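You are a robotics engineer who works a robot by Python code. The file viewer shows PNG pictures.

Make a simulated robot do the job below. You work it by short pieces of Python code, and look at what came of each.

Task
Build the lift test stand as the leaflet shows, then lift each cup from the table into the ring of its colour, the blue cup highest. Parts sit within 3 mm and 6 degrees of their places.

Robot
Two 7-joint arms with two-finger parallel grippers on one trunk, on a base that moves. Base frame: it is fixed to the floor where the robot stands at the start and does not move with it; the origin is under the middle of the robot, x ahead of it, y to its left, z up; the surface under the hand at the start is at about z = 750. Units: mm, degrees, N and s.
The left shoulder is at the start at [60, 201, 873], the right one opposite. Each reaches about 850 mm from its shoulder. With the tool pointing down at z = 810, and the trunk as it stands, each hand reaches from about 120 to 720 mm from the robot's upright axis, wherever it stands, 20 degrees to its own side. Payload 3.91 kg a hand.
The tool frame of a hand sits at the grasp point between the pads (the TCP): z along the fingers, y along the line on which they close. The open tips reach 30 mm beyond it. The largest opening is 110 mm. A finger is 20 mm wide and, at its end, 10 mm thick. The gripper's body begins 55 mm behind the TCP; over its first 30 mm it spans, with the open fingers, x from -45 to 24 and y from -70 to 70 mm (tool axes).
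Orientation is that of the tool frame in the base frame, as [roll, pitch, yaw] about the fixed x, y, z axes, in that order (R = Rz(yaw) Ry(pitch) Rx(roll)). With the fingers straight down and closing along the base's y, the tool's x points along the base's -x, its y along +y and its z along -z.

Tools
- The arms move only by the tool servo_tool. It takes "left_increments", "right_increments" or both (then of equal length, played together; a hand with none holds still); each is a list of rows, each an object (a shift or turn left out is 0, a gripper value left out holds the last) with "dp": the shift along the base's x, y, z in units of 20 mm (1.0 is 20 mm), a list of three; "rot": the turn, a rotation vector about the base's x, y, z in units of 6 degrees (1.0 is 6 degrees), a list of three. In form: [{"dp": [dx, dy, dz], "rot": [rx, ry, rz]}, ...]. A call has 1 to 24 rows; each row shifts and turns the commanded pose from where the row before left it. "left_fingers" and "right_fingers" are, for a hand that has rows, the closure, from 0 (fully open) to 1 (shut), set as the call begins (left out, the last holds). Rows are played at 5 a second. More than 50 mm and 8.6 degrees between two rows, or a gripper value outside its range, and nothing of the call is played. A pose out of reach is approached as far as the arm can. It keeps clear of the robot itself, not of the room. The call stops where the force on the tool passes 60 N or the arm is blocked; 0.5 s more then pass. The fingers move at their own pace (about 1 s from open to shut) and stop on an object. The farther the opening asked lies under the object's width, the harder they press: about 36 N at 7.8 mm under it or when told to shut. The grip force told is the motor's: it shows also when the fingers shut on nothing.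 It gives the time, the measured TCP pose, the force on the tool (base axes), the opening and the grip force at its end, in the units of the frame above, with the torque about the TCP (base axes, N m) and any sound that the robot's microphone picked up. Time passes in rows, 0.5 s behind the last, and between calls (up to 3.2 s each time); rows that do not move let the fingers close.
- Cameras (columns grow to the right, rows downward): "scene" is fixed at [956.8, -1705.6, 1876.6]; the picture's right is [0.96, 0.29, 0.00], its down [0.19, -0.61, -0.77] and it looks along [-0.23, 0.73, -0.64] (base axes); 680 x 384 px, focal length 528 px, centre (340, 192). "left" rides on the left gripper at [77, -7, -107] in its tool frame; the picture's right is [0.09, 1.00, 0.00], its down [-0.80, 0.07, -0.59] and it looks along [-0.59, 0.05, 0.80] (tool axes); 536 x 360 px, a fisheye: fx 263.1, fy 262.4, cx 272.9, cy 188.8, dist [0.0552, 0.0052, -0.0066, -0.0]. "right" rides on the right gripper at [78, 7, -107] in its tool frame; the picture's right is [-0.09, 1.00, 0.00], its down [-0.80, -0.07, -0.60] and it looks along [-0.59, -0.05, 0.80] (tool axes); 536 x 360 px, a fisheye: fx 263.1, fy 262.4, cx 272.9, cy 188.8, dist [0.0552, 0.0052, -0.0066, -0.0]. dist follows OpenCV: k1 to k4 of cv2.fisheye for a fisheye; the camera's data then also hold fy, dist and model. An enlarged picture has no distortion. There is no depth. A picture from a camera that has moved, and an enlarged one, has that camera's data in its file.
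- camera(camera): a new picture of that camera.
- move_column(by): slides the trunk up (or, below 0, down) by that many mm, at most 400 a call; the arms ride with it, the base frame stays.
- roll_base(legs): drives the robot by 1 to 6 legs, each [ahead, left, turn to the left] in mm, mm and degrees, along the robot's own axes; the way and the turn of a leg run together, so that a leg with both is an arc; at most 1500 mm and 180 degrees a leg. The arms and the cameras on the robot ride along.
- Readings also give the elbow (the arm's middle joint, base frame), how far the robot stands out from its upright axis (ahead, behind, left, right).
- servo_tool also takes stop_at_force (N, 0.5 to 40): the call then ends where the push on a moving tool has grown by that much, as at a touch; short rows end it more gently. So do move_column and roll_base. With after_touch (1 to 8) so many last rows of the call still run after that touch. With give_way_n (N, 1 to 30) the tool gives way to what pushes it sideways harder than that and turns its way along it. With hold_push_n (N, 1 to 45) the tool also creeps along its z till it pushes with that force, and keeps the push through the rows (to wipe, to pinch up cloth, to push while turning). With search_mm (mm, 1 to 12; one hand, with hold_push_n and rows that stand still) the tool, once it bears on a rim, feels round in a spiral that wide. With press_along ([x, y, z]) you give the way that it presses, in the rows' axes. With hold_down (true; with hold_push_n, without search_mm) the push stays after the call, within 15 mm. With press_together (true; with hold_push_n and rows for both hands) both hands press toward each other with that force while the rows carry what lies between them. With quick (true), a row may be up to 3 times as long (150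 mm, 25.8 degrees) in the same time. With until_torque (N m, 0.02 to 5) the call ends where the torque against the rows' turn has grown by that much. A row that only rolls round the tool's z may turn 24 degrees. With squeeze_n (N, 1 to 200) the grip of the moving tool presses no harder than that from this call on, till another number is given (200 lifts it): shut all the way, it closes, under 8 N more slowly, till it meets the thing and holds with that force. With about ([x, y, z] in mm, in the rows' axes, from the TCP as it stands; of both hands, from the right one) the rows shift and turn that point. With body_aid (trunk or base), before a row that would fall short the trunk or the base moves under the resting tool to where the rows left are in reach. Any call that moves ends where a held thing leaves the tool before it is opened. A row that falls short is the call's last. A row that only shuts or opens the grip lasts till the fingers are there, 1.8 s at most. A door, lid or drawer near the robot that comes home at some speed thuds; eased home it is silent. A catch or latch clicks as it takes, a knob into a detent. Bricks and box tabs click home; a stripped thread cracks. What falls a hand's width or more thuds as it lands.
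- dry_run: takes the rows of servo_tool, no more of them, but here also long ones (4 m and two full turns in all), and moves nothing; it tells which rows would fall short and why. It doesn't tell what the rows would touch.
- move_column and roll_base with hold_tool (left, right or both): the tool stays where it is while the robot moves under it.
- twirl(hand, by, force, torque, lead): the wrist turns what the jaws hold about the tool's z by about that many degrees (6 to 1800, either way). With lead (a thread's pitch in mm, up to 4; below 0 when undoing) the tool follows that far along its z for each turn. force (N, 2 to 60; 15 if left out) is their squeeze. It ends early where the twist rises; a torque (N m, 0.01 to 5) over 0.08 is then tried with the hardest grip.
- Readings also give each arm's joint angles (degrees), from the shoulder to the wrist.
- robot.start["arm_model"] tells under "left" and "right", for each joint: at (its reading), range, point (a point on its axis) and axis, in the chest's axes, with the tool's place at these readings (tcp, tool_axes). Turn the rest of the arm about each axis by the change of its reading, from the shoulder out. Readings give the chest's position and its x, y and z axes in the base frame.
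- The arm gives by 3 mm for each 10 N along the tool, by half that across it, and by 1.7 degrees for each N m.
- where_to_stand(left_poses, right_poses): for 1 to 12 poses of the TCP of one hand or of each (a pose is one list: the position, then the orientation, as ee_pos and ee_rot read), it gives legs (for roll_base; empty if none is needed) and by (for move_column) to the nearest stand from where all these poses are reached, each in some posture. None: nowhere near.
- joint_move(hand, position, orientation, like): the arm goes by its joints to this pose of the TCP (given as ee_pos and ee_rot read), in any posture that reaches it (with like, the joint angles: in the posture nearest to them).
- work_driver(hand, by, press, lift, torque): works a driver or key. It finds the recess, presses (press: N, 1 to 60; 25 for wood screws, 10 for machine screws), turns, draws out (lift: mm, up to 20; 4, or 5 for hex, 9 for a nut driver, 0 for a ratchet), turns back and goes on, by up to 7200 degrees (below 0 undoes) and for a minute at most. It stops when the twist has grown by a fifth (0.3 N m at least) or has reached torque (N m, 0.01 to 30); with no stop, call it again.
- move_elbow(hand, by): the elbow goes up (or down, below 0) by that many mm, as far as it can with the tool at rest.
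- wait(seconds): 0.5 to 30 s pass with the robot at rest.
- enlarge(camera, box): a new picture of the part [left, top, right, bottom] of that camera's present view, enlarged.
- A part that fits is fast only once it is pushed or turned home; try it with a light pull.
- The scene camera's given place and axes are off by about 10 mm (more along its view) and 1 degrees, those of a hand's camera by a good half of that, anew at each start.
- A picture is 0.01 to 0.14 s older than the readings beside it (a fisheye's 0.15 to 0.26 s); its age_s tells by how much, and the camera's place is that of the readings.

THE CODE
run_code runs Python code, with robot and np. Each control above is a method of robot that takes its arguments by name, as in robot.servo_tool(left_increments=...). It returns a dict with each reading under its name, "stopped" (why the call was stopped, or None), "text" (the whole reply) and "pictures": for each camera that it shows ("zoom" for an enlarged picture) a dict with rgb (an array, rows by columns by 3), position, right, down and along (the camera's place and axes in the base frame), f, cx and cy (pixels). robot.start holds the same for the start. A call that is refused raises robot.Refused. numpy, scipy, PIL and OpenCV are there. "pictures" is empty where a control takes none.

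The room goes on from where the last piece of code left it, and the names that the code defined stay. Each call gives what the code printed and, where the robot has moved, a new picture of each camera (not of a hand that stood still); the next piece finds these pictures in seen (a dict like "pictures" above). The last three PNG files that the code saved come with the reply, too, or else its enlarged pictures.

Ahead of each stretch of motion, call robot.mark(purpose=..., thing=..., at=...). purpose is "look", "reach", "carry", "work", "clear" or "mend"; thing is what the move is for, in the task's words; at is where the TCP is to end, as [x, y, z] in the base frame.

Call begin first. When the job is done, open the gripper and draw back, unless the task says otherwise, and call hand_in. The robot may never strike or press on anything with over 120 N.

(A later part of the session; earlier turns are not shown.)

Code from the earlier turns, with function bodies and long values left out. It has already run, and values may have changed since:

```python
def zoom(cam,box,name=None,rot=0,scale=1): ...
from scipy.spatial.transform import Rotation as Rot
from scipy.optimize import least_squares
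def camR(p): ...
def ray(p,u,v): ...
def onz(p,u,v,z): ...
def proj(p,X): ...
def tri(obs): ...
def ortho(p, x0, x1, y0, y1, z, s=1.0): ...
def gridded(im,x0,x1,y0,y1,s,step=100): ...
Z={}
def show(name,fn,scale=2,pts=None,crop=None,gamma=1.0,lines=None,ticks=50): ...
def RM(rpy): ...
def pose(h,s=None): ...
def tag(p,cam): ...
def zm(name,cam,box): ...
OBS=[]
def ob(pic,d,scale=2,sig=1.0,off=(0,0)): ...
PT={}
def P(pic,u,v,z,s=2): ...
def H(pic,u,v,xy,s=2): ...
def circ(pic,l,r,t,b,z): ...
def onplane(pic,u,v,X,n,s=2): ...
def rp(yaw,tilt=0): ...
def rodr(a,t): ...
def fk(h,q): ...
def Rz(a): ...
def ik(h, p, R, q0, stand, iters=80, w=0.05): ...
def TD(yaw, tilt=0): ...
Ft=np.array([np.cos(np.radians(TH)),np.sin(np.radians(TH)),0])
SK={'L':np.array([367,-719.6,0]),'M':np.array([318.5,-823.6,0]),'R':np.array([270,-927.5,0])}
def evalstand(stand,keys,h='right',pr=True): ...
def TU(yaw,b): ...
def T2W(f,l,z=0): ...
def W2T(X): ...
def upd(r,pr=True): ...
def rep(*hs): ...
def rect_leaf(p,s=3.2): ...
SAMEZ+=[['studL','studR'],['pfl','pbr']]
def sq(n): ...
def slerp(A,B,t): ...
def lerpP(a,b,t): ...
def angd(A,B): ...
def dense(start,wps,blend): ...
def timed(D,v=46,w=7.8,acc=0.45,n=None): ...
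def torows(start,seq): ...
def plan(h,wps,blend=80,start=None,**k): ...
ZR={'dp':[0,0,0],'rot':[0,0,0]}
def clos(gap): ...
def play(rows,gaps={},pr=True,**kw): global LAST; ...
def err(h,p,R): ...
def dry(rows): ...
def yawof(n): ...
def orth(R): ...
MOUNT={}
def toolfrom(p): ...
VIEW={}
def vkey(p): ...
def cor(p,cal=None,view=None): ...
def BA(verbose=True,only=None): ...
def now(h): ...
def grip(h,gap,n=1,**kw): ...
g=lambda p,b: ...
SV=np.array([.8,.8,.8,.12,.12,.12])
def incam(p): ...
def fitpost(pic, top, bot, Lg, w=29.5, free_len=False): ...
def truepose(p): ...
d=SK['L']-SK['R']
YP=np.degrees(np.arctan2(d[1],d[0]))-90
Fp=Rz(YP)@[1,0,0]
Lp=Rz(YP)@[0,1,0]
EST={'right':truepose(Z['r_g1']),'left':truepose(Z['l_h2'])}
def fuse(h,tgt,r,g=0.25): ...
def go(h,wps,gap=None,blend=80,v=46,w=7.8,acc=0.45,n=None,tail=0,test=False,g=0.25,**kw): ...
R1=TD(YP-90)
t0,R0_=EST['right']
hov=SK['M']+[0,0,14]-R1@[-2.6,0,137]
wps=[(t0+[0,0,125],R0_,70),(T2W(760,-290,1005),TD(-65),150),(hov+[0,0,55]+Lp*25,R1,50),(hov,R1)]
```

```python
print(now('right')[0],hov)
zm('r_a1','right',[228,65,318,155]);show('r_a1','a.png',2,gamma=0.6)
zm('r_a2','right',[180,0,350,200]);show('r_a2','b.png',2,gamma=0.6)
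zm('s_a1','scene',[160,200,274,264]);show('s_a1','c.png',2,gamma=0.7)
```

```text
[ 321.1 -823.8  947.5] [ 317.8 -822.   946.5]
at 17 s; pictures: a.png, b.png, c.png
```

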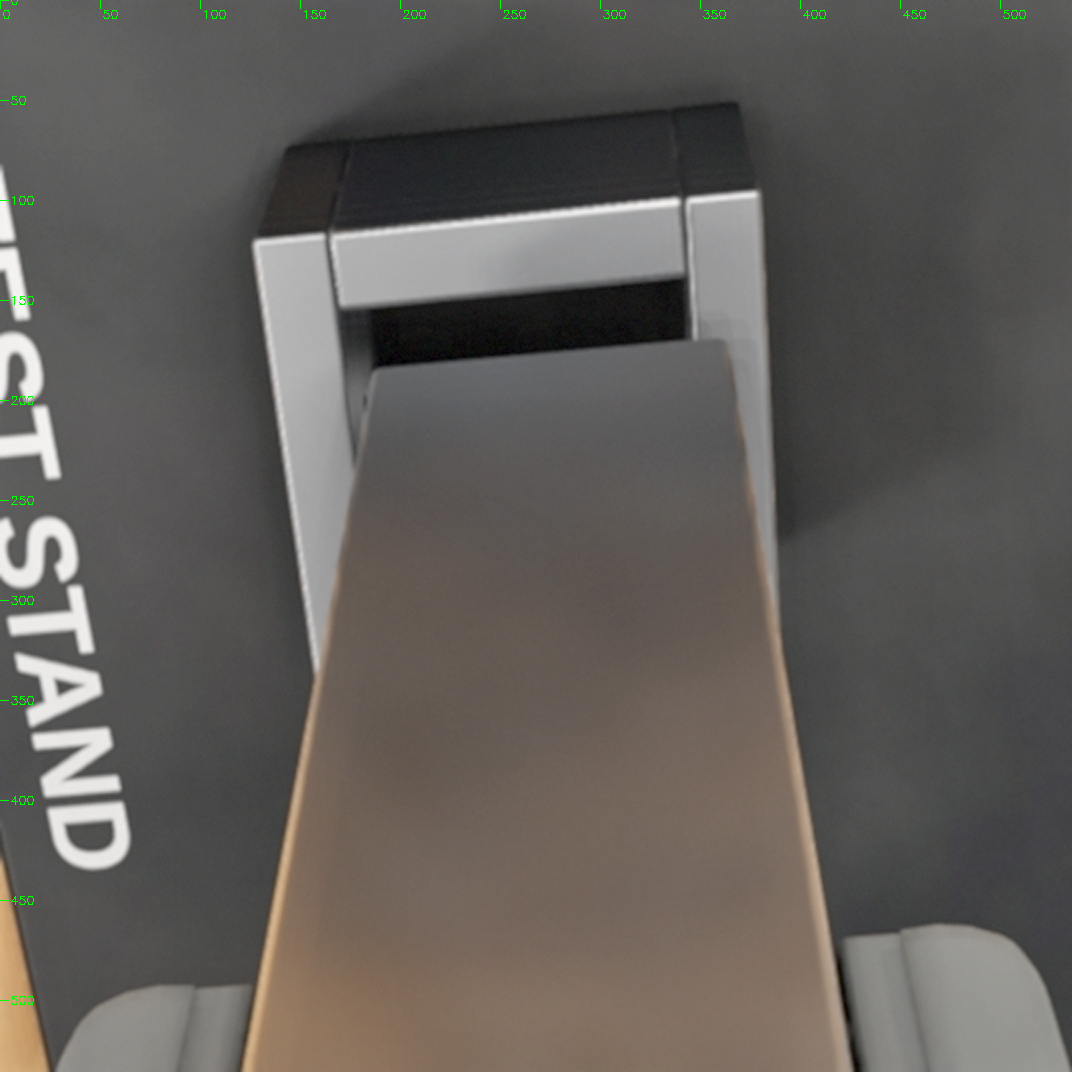

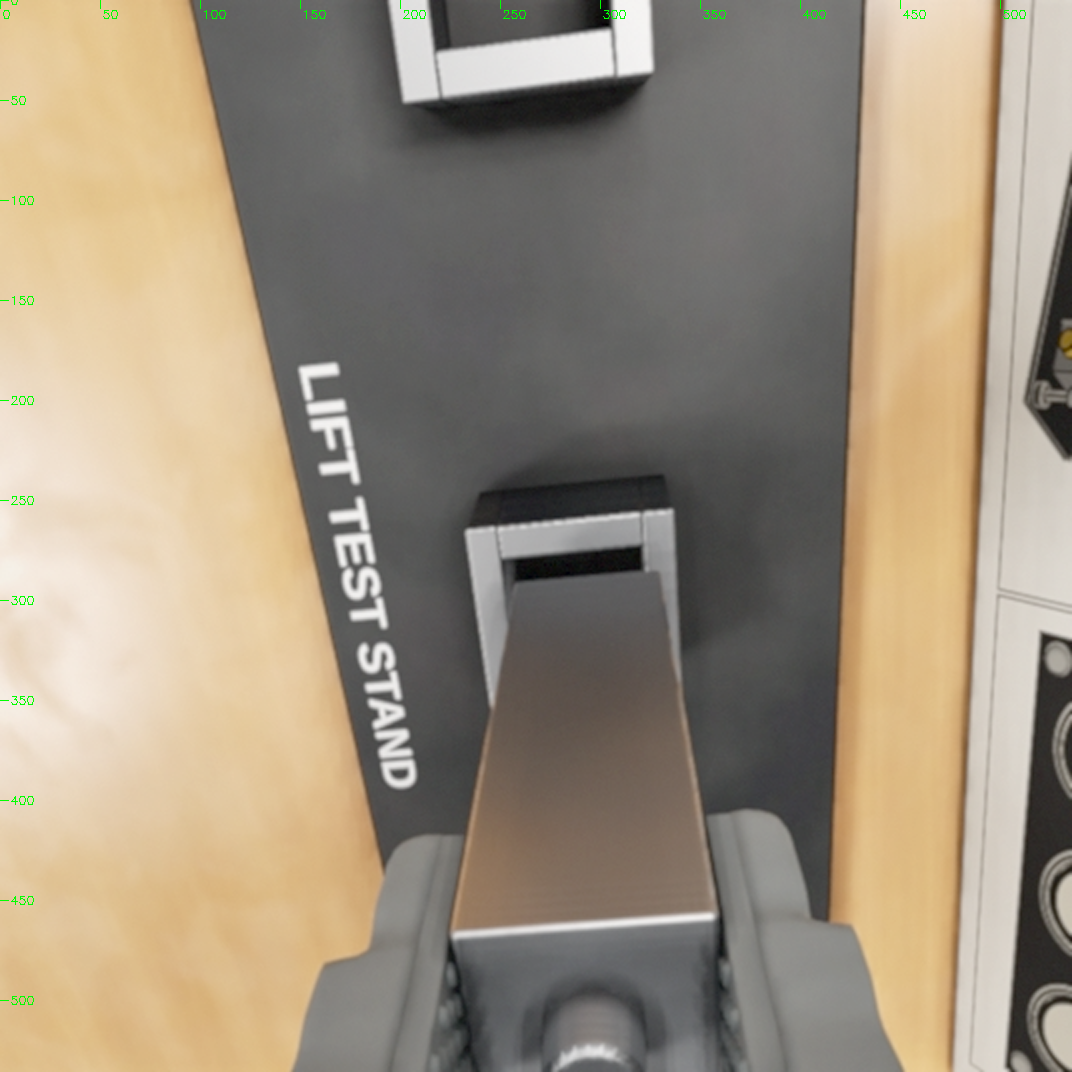

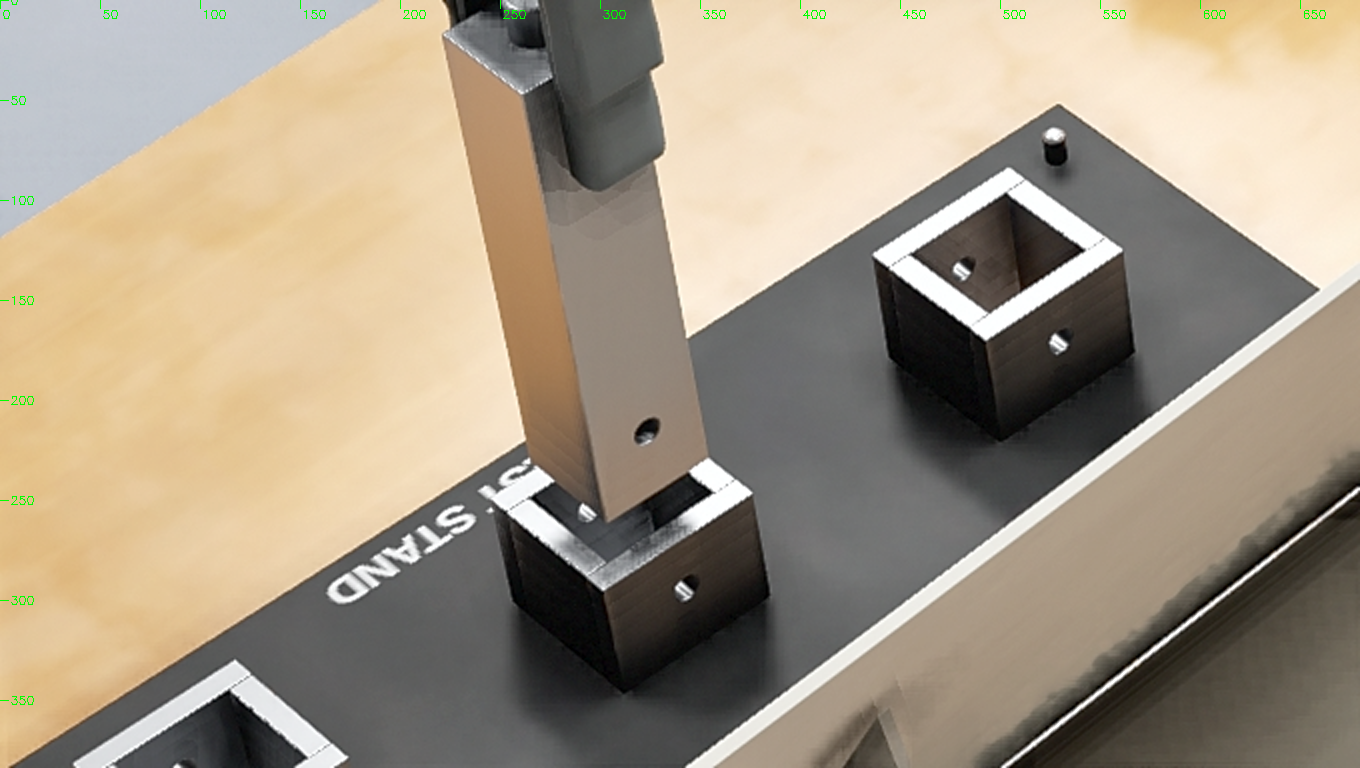

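```python
ob('r_a1',dict(sMfl=(252,240),sMbl=(761,190)),sig=1.0)
ob('r_a2',dict(sLfr=(402,103),sLbr=(654,73),sMfl=(465,530),sMbl=(674,509)),sig=0.7)
ob('s_a1',dict(sMfr=(492,499),sMbr=(604,589),sMbl=(754,492),sLfl=(1010,168),sLbl=(1124,250),sLbr=(987,340),sLfr=(872,256),sRfl=(237,659),studL=(1054,135),pfl=(1059,104)),sig=0.7)
BA(only=[])
def plateframe():
    global YP,Fp,Lp,RP
    for k in 'LMR': SK[k]=sq('s'+k)
    d=SK['L']-SK['R'];YP=np.degrees(np.arctan2(d[1],d[0]))-90;RP=Rz(YP);Fp=RP[:,0];Lp=RP[:,1]
    print('plate',round(YP,2),np.linalg.norm(d).round(2),SK['M'])
plateframe()
def PL(X,k='M'): return (np.array(X)-SK[k])@RP
def cv(k): return cor(Z[k],None,VIEW)
for k in 'LMR': print(k,[np.round(PL(PT['s'+k+c],k),1).tolist() for c in('fr','fl','bl','br')])
print('inner',[np.round(PL(onz(cv('r_a1'),u/2,v/2,SK['M'][2])),2).tolist() for u,v in((340,308),(688,275))])
def fitpostW(obs,k,Lg,w=29.4):
    # obs: (pic,corner,top?,u,v); corners in plate axes
    C={'fr':(-1,-1),'fl':(-1,1),'bl':(1,1),'br':(1,-1)};cs={o[0]:cv(o[0]) for o in obs}
    def f(x):
        R=RP@Rot.from_rotvec(np.radians(x[3:6])).as_matrix();o=SK[k]+RP@x[:3]
        return np.concatenate([proj(cs[p],o+R@[C[c][0]*x[6]/2,C[c][1]*x[6]/2,x[7]*t])[0]-(u/2,v/2) for p,c,t,u,v in obs]+[[(x[6]-w)/.2,(x[7]-Lg)/.5]])
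    s=least_squares(f,[0,0,14,0,0,0,w,Lg]);print('bottom (F,L,up) ',np.round(s.x[:3],2).tolist(),'rot',np.round(s.x[3:6],2).tolist(),'w,len',np.round(s.x[6:],2).tolist(),'res',np.round(s.fun,1).tolist());return s.x
xT=fitpostW([('r_a1','fl',0,373,369),('r_a1','bl',0,726,339),('r_a2','fl',1,451,934),('r_a2','bl',1,717,914),('s_a1','fr',0,527,463),('s_a1','br',0,607,523),('s_a1','bl',0,708,455),('s_a1','fr',1,442,35),('s_a1','br',1,524,97)],'M',133.7)
t,R=truepose(Z['r_a1']);print(t,t-hov,np.degrees(Rot.from_matrix(R@R1.T).as_rotvec()).round(2).tolist(),'bottom in tool',R.T@(SK['M']+RP@xT[:3]-t))
```

```text
scene [-6.79, 5.63, -13.68, -0.69, 0.6, -0.72] [2.97, 2.52, 1.91, 0.09, 0.1, 0.08]
left [3.88, -2.93, -2.81, -0.02, 0.65, 0.09] [0.45, 0.48, 0.57, 0.13, 0.12, 0.11]
right [-0.3, -1.3, -0.3, 0.18, -0.4, -0.09] [0.38, 0.4, 0.45, 0.12, 0.11, 0.09]
rms 0.4406608024848133
left [ 365.9  -57.7 1188.6] [-0.08, -0.13, -0.17, 0.02, 0.0, -0.02]
left [ 725.8 -376.6 1417.9] [0.03, -0.3, 0.3, -0.01, 0.02, -0.0]
left [ 788.8   -6.7 1206.6] [0.08, -0.26, 0.01, -0.02, -0.01, 0.04]
right [ 227.4 -407.1 1133.5] [-0.13, -0.67, 0.3, -0.05, -0.0, -0.05]
right [ 360.7 -756.6 1054.4] [-0.16, 0.36, -0.29, 0.02, 0.01, -0.0]
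right [ 468.9 -651.9 1365.8] [-0.41, -0.1, -0.22, 0.08, 0.02, 0.03]
right [ 777.5 -355.1  997. ] [-0.24, 1.02, 0.29, 0.02, -0.0, -0.02]
right [ 780.  -359.2 1072.2] [-0.21, 0.09, -0.01, -0.04, -0.02, 0.02]
plate -25.25 230.02 [ 317.  -824.6  796.1]
L [[-22.0, -22.0, -0.0], [-22.1, 22.1, -0.1], [22.1, 22.0, 0.0], [22.0, -22.1, 0.1]]
M [[-21.8, -22.0, -0.0], [-21.9, 21.9, -0.1], [22.0, 21.9, 0.0], [21.7, -21.9, 0.1]]
R [[-22.3, -22.1, 0.0], [-22.1, 22.3, -0.0], [22.3, 22.0, -0.0], [22.1, -22.2, -0.0]]
inner [[-15.05, 15.64, 0.0], [15.36, 15.57, 0.0]]
bottom (F,L,up)  [3.09, -0.56, 14.96] rot [-0.23, 0.03, -0.21] w,len [29.44, 133.93] res [-0.2, 1.0, -0.1, -0.3, -0.2, -0.3, 0.3, -0.2, 1.8, -1.3, 0.0, -0.1, 0.5, 1.2, -0.1, 0.2, -1.0, 0.0, 0.2, 0.5]
[ 321.  -823.4  947.2] [ 3.1 -1.4  0.7] [-0.06, 0.06, -0.21] bottom in tool [ -3.1   0.1 136.2]
at 17 s; pictures: none, as the robot has not moved
```

```python
def nudge(h,dp,rot=(0,0,0),about=None,frame=None,**k):
    # shift dp and turn rot (plate axes) of the point 'about' (tool axes)
    Fm=RP if frame is None else frame
    t,R=EST[h];dR=Rot.from_rotvec(np.radians(Fm@np.array(rot,float))).as_matrix();a=np.zeros(3) if about is None else np.array(about,float)
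    return (t+R@a+Fm@np.array(dp,float)-dR@R@a,dR@R)
EST['right']=truepose(Z['r_a1'])
tg=nudge('right',[-2.95,0.56,-12],[0.23,0,0.21],[-3,0,136])
go('right',[tg],n=3,g=0)
```

```text
t 18.7 stopped None
   ["right joints allow a turn about the tool's z of: [200.0, -200.0]"]
right pos [318.7, -820.4, 934.3] rot [-179.8, 0.1, 64.9] F [-0.8, 0.7, -2.1] M [0.01, 0.0, -0.01] gap 29.7 grip 36.6 q [52.7, 21.2, -30.7, 98.0, 10.2, 43.8, 7.4]
base [408.3, -188.3, -21.6] chest [408.0, -191.3, 1100.9]
  err [ 0.4  1.7 -1. ] [-0.15, 0.27, 0.19]
at 19 s; pictures: scene, right
```

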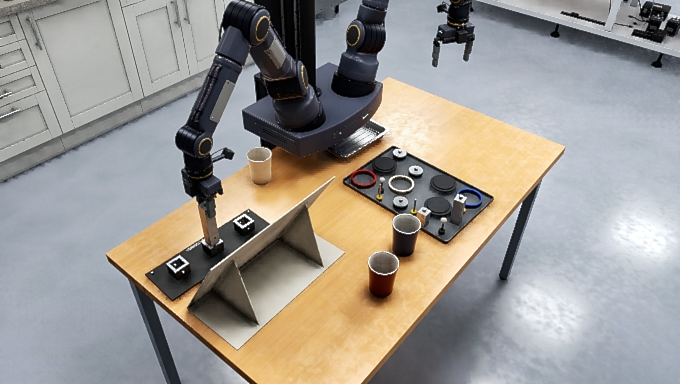

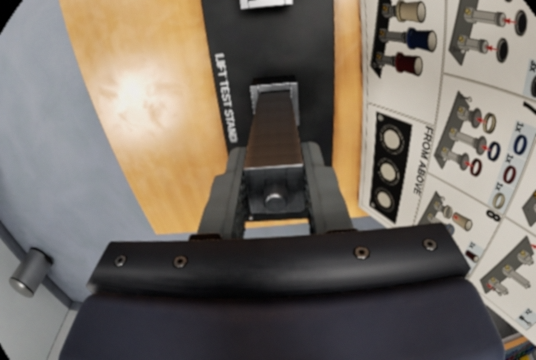

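```python
print(now('right')[0],tg[0])
zm('r_a3','right',[228,65,318,155]);show('r_a3','a.png',2,gamma=0.6)
zm('s_a3','scene',[160,200,274,264]);show('s_a3','c.png',2,gamma=0.7)
```

```text
[ 319.4 -821.4  934.1] [ 318.3 -822.1  935.3]
at 19 s; pictures: a.png, c.png
```

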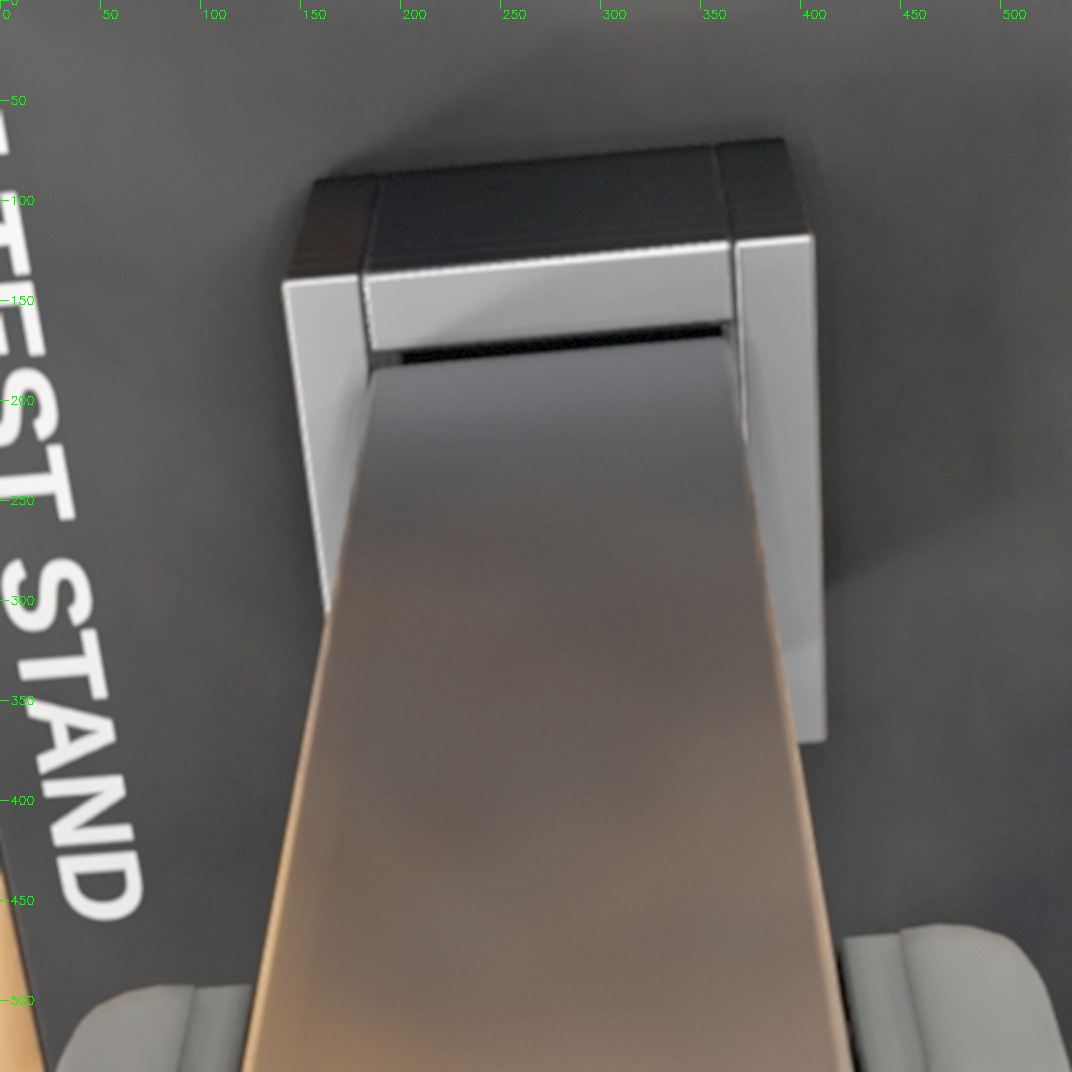

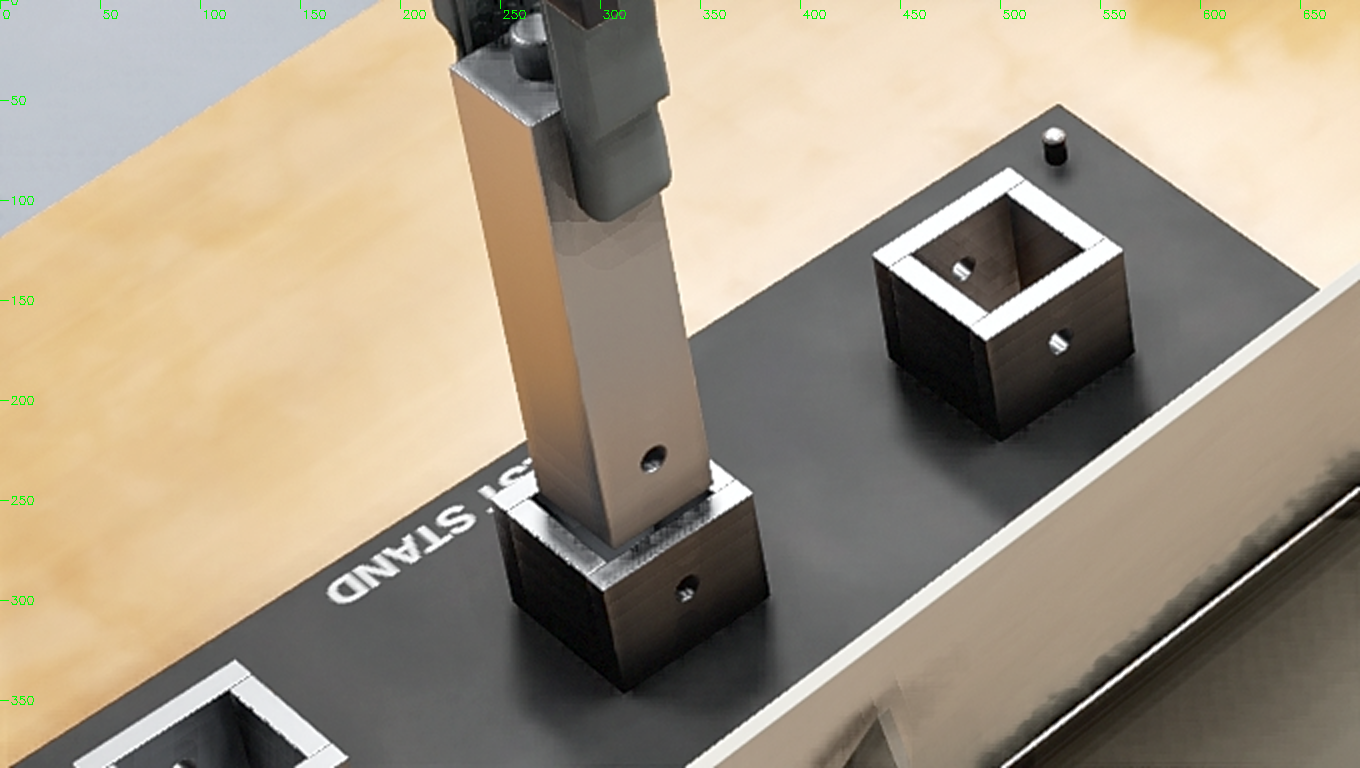

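```python
def locate(obs,sig=0.8,sv=None):
    # obs: (pic, 3D point or name, u, v) in doubled pixels, all from one view
    p0=Z[obs[0][0]];k=vkey(p0);sv=SV if sv is None else sv
    def f(d):
        return np.concatenate([(proj(cor(Z[p],None,{k:d}),PT[X] if isinstance(X,str) else X)[0]-(u/2,v/2))/sig for p,X,u,v in obs]+[d/sv])
    s=least_squares(f,np.zeros(6));VIEW[k]=s.x;print('view',np.round(s.x,2).tolist(),'res',np.round(s.fun[:-6],1).tolist());return truepose(p0)
def PW(k,f,l,z=0): return SK[k]+RP@[f,l,z]
t,R=locate([('r_a3',PW('M',-22,22),282,281),('r_a3',PW('M',22,22),813,232),('r_a3',PW('M',22,-22),826,741)])
print(t-tg[0],np.degrees(Rot.from_matrix(R@tg[1].T).as_rotvec()).round(2).tolist())
xT=fitpostW([('r_a3','fl',0,373,368),('r_a3','bl',0,726,337),('s_a3','fr',0,538,492),('s_a3','br',0,614,549),('s_a3','bl',0,713,485),('s_a3','fr',1,450,70),('s_a3','br',1,532,128)],'M',133.9)
```

```text
view [-0.97, 0.15, 1.0, 0.0, 0.04, 0.01] res [-1.0, -0.4, 0.2, 0.4, 0.7, 0.2]
[ 0.1  0.9 -0.2] [-0.23, 0.16, 0.22]
bottom (F,L,up)  [-0.02, 0.44, 2.41] rot [-0.59, 0.1, 0.76] w,len [29.27, 133.74] res [1.1, 0.6, -0.1, -1.8, -1.8, -1.2, -1.2, 0.7, -1.0, 0.1, -0.0, -0.7, -0.4, 0.4, -0.7, -0.3]
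at 19 s; pictures: none, as the robot has not moved
```

```python
EST['right']=(t,R)
go('right',[nudge('right',[0,-0.3,-42],[0.25,0,-0.25],[-3,0,136])],n=8,acc=3,stop_at_force=8)
```

```text
t 21.3 stopped stopped in row 8 (right hand): the force on the tool changed by as much as was asked; the commanded pose now lies on the row's line, as far along as the tool got
   ["right joints allow a turn about the tool's z of: [200.0, -230.0]", "stopped in row 8 (right hand): the force on the tool changed by as much as was asked; the commanded pose now lies on the row's line, as far along as the tool got"]
right pos [318.5, -821.1, 896.8] rot [179.6, -0.1, 64.8] F [0.3, 0.1, -2.9] M [-0.01, -0.01, -0.02] gap 29.7 grip 36.0 q [56.3, 26.1, -28.2, 97.9, 14.3, 39.4, 4.0]
base [408.2, -188.3, -21.6] chest [408.1, -191.3, 1100.9]
  err [0.5 0.9 3.7] [-0.22, -0.42, 0.12]
at 21 s; pictures: scene, right
```

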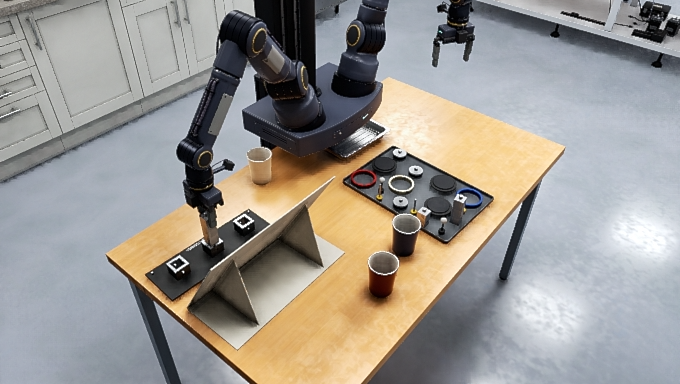

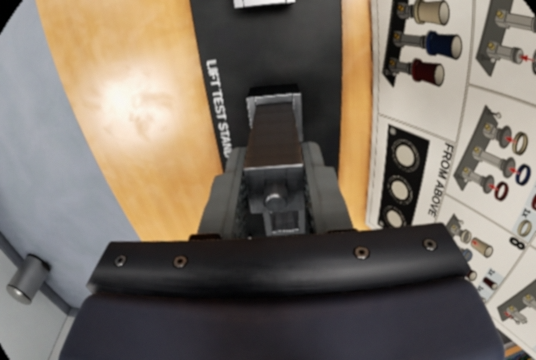

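```python
def rnd(X): return np.round(X).tolist()
robot.mark(purpose='clear',thing='tall post',at=rnd(EST['right'][0]))
grip('right',50)
Mc=(PT['Mfr']+PT['Mbl'])/2;ym=yawof('M');print(Mc,ym)
t0,R0_=EST['right']
robot.mark(purpose='reach',thing='medium post',at=rnd(Mc+[0,0,7]))
go('right',[(t0+[0,0,85],R0_,45),(T2W(740,-330,985),TD(-65),150),(Mc+[0,0,105]-Ft*25,TD(ym),50),(Mc+[0,0,58],TD(ym))])
```

```text
t 22.0 stopped None
   ["right joints allow a turn about the tool's z of: [200.0, -230.0]"]
right pos [316.6, -822.2, 896.2] rot [179.6, -0.1, 64.8] F [0.3, -0.2, -0.9] M [0.0, -0.01, -0.02] gap 50.0 grip 0.1 q [56.5, 26.1, -28.3, 97.9, 14.3, 39.4, 3.9]
base [408.2, -188.3, -21.6] chest [408.0, -191.1, 1101.0]
[ 965.3 -477.6  846.4] -13.948230239810737
t 27.2 stopped None
   ["right joints allow a turn about the tool's z of: [180.0, -200.0]"]
right pos [965.7, -478.6, 903.1] rot [-179.9, 0.0, 165.7] F [1.3, -0.5, -0.2] M [0.02, -0.01, 0.0] gap 50.0 grip 0.1 q [-8.5, 68.6, 11.2, 53.8, -33.1, 66.6, 21.4]
base [408.2, -188.3, -21.6] chest [409.3, -189.0, 1102.3]
  err [ 0.4 -1.  -1.3] [-0.1, 0.02, -0.35]
at 27 s; pictures: scene, right
```

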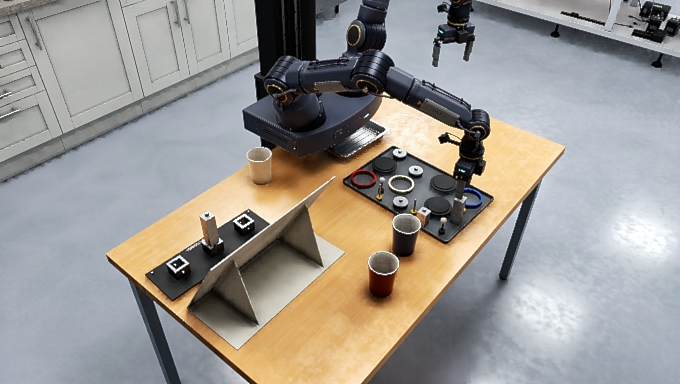

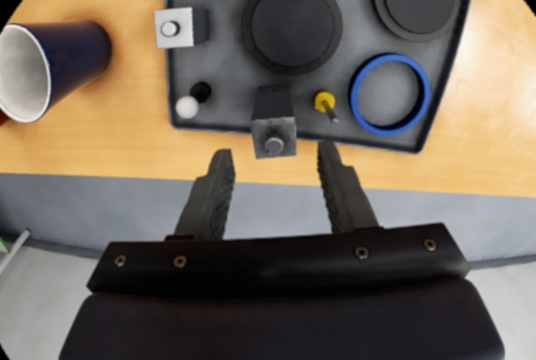

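```python
print(now('right')[0])
zm('r_h3','right',[145,0,355,170]);show('r_h3','a.png',2,gamma=0.7)
zm('s_a4','scene',[160,200,274,264]);show('s_a4','c.png',2,gamma=0.7)
```

```text
[ 965.6 -478.2  902.7]
at 27 s; pictures: a.png, c.png
```

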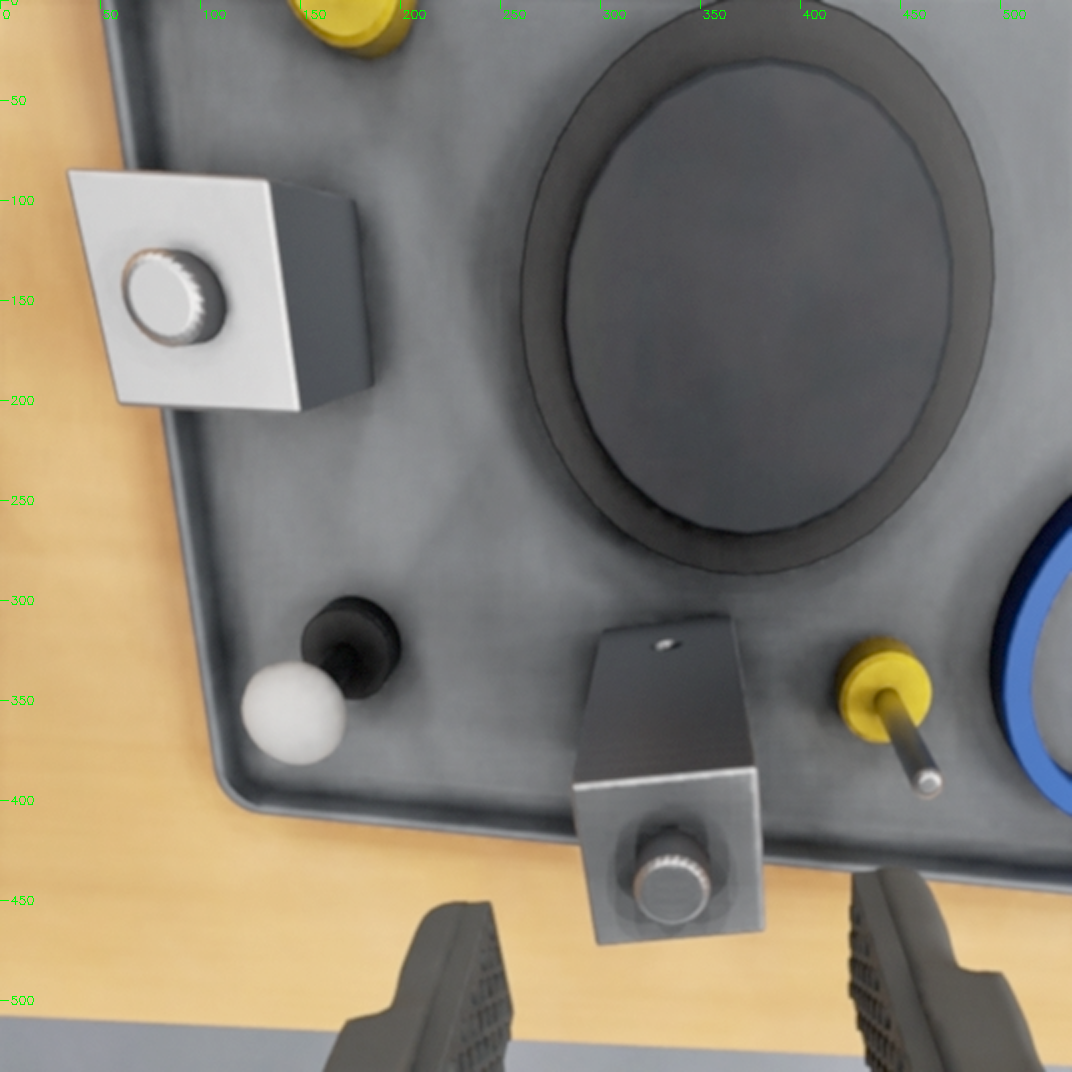

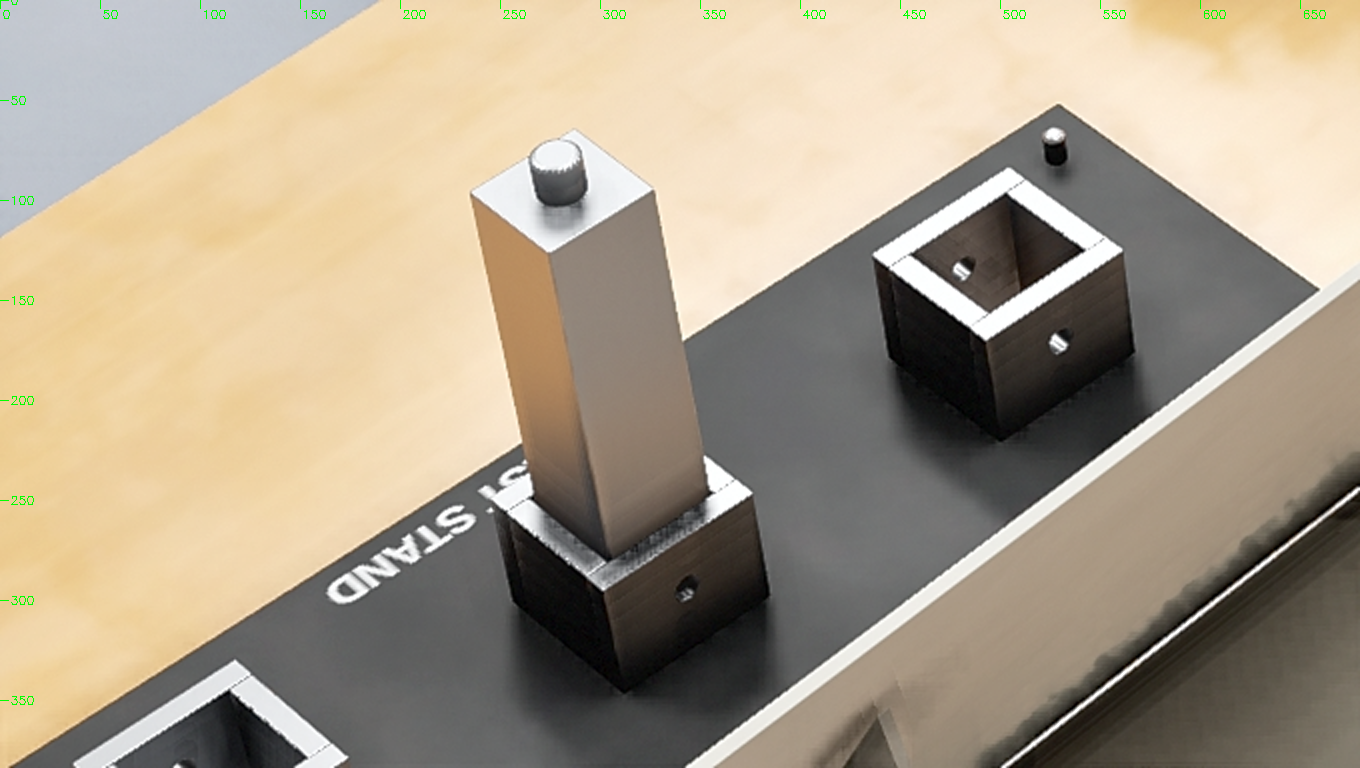

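```python
ob('r_h3',dict(Sfr=(66,169),Sfl=(269,179),Sbl=(301,411),Sbr=(118,404),Speg=(161,297),Mfr=(573,785),Mfl=(756,767),Mbl=(765,931),Mbr=(597,945),Mpeg=(672,891),pin3=(928,782),ball2=(294,713)),sig=0.8)
PT['Mfl']=PT['Mfr']+PT['Mbl']-PT['Mbr'];SAMEZ[-3].append('Mfl') if 'Mfr' in SAMEZ[-3] else print(SAMEZ)
BA(False)
plateframe()
print('tall top',[np.round(PL(H('s_a4',u,v,PW('M',f,l))),1).tolist() for u,v,f,l in((470,192,-14.7,-14.7),(550,253,14.7,-14.7),(655,191,14.7,14.7))],'socket bottom',PL(H('s_a4',624,693,PW('M',22,-22))),'hole',PL(onplane('s_a4',1060,342,PW('L',22,0),Fp),'L'),PL(onplane('s_a4',963,267,PW('L',-15.3,0),Fp),'L'))
EST['right']=truepose(Z['r_h3']);Mc=sq('M');ym=yawof('M');print(EST['right'][0],Mc,ym)
go('right',[(Mc+[0,0,35],TD(ym)),(Mc+[0,0,7],TD(ym))],blend=15,v=25,g=0)
grip('right',0)
```

```text
scene [-6.97, 5.62, -13.48, -0.7, 0.6, -0.69] [2.93, 2.46, 1.77, 0.08, 0.1, 0.07]
left [3.92, -2.89, -2.73, -0.01, 0.63, 0.11] [0.44, 0.47, 0.56, 0.13, 0.11, 0.11]
right [-0.22, -1.32, -0.37, 0.17, -0.42, -0.09] [0.37, 0.38, 0.45, 0.12, 0.11, 0.08]
rms 0.45847644884887223
  res r_g2 Sfl [-2.3  0.2]
plate -25.28 229.98 [ 316.8 -824.6  796.2]
tall top [[-14.5, -14.4, 99.2], [15.0, -14.2, 99.3], [14.9, 15.0, 98.5]] socket bottom [ 21.8 -22.3 -34.9] hole [ 22.   -0.8 -15.7] [-15.3  -0.7 -14.6]
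[ 965.9 -477.8  903.4] [ 965.1 -478.1  846.3] -13.881659464389966
t 28.5 stopped None
   ["right joints allow a turn about the tool's z of: [180.0, -200.0]"]
right pos [963.9, -480.5, 854.9] rot [-179.7, 0.0, 166.2] F [0.1, 0.3, 0.4] M [0.0, 0.0, -0.01] gap 50.0 grip 0.0 q [-7.2, 72.9, 9.9, 54.1, -33.9, 61.7, 21.2]
base [408.3, -188.3, -21.6] chest [409.3, -189.0, 1102.3]
  err [-1.2 -2.4  1.6] [-0.29, 0.07, 0.08]
t 29.8 stopped None
   ["right joints allow a turn about the tool's z of: [180.0, -200.0]"]
right pos [963.7, -480.4, 854.5] rot [-179.9, 0.1, 166.2] F [0.5, 0.6, 0.2] M [-0.01, 0.01, -0.04] gap 29.4 grip 35.9 q [-7.1, 72.8, 9.9, 54.5, -33.8, 61.3, 21.3]
base [408.3, -188.3, -21.6] chest [409.4, -189.0, 1102.2]
at 30 s; pictures: scene, right
```

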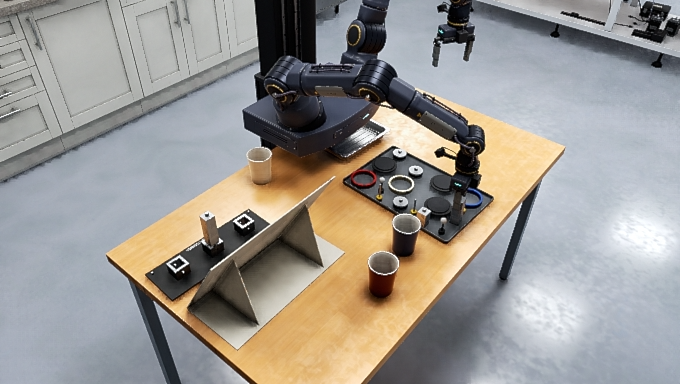

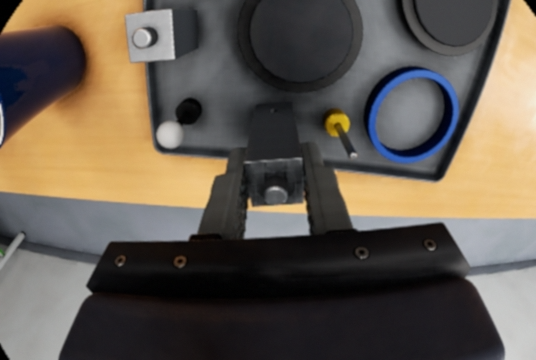

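```python
EST['right']=lerpP(pose('right'),now('right'),0.5);t0,R0_=EST['right']
off=R0_.T@(np.array([Mc[0],Mc[1],753.4])-t0);off[1]=0;print(off)
R1=TD(YP);hov=SK['R']+[0,0,10]-R1@off
robot.mark(purpose='carry',thing='medium post',at=rnd(hov-[0,0,45]))
wps=[(t0+[0,0,110],R0_,55),(T2W(720,-340,1030),TD(-20),150),(np.array([*(hov+Lp*15)[:2],1042]),R1,55),(hov,R1)]
go('right',wps)
```

```text
[ -0.8   0.  100.5]
t 33.0 stopped None
   ["right joints allow a turn about the tool's z of: [180.0, -160.0]"]
t 36.6 stopped None
   ["right joints allow a turn about the tool's z of: [280.0, -110.0]"]
right pos [267.9, -924.8, 905.9] rot [-179.9, 0.1, 154.8] F [-0.1, -0.4, -2.2] M [0.01, 0.02, -0.02] gap 29.4 grip 36.2 q [65.4, 39.0, -28.1, 67.9, 18.9, 57.0, -88.9]
base [408.2, -188.3, -21.6] chest [408.9, -192.0, 1101.3]
  err [ 1.1  3.6 -0.8] [-0.13, -0.05, 0.08]
at 37 s; pictures: scene, right
```

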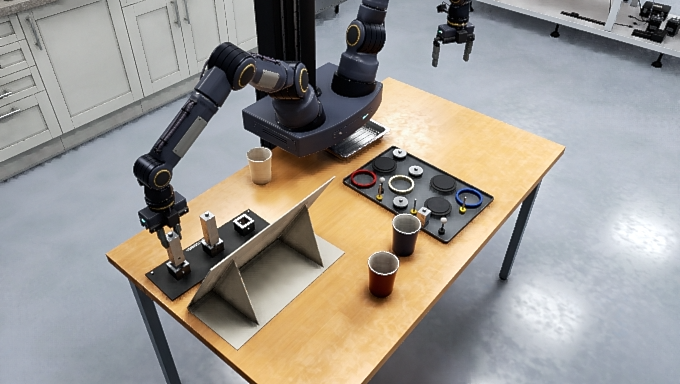

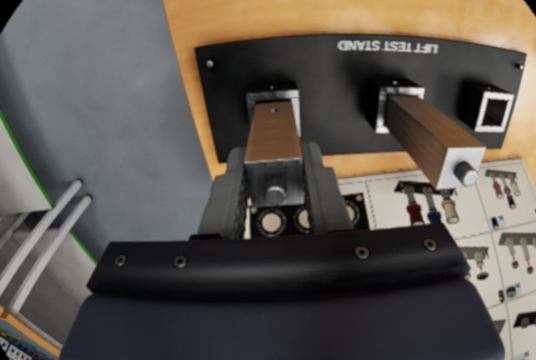

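```python
print(now('right')[0],hov)
zm('r_a5','right',[220,60,330,170]);show('r_a5','a.png',2,gamma=0.6)
zm('r_a6','right',[150,10,470,190]);show('r_a6','b.png',2,gamma=0.6)
zm('s_a5','scene',[135,222,249,286]);show('s_a5','c.png',2,gamma=0.7)
```

```text
[ 266.2 -926.5  904.9] [ 266.8 -928.4  906.7]
at 37 s; pictures: a.png, b.png, c.png
```

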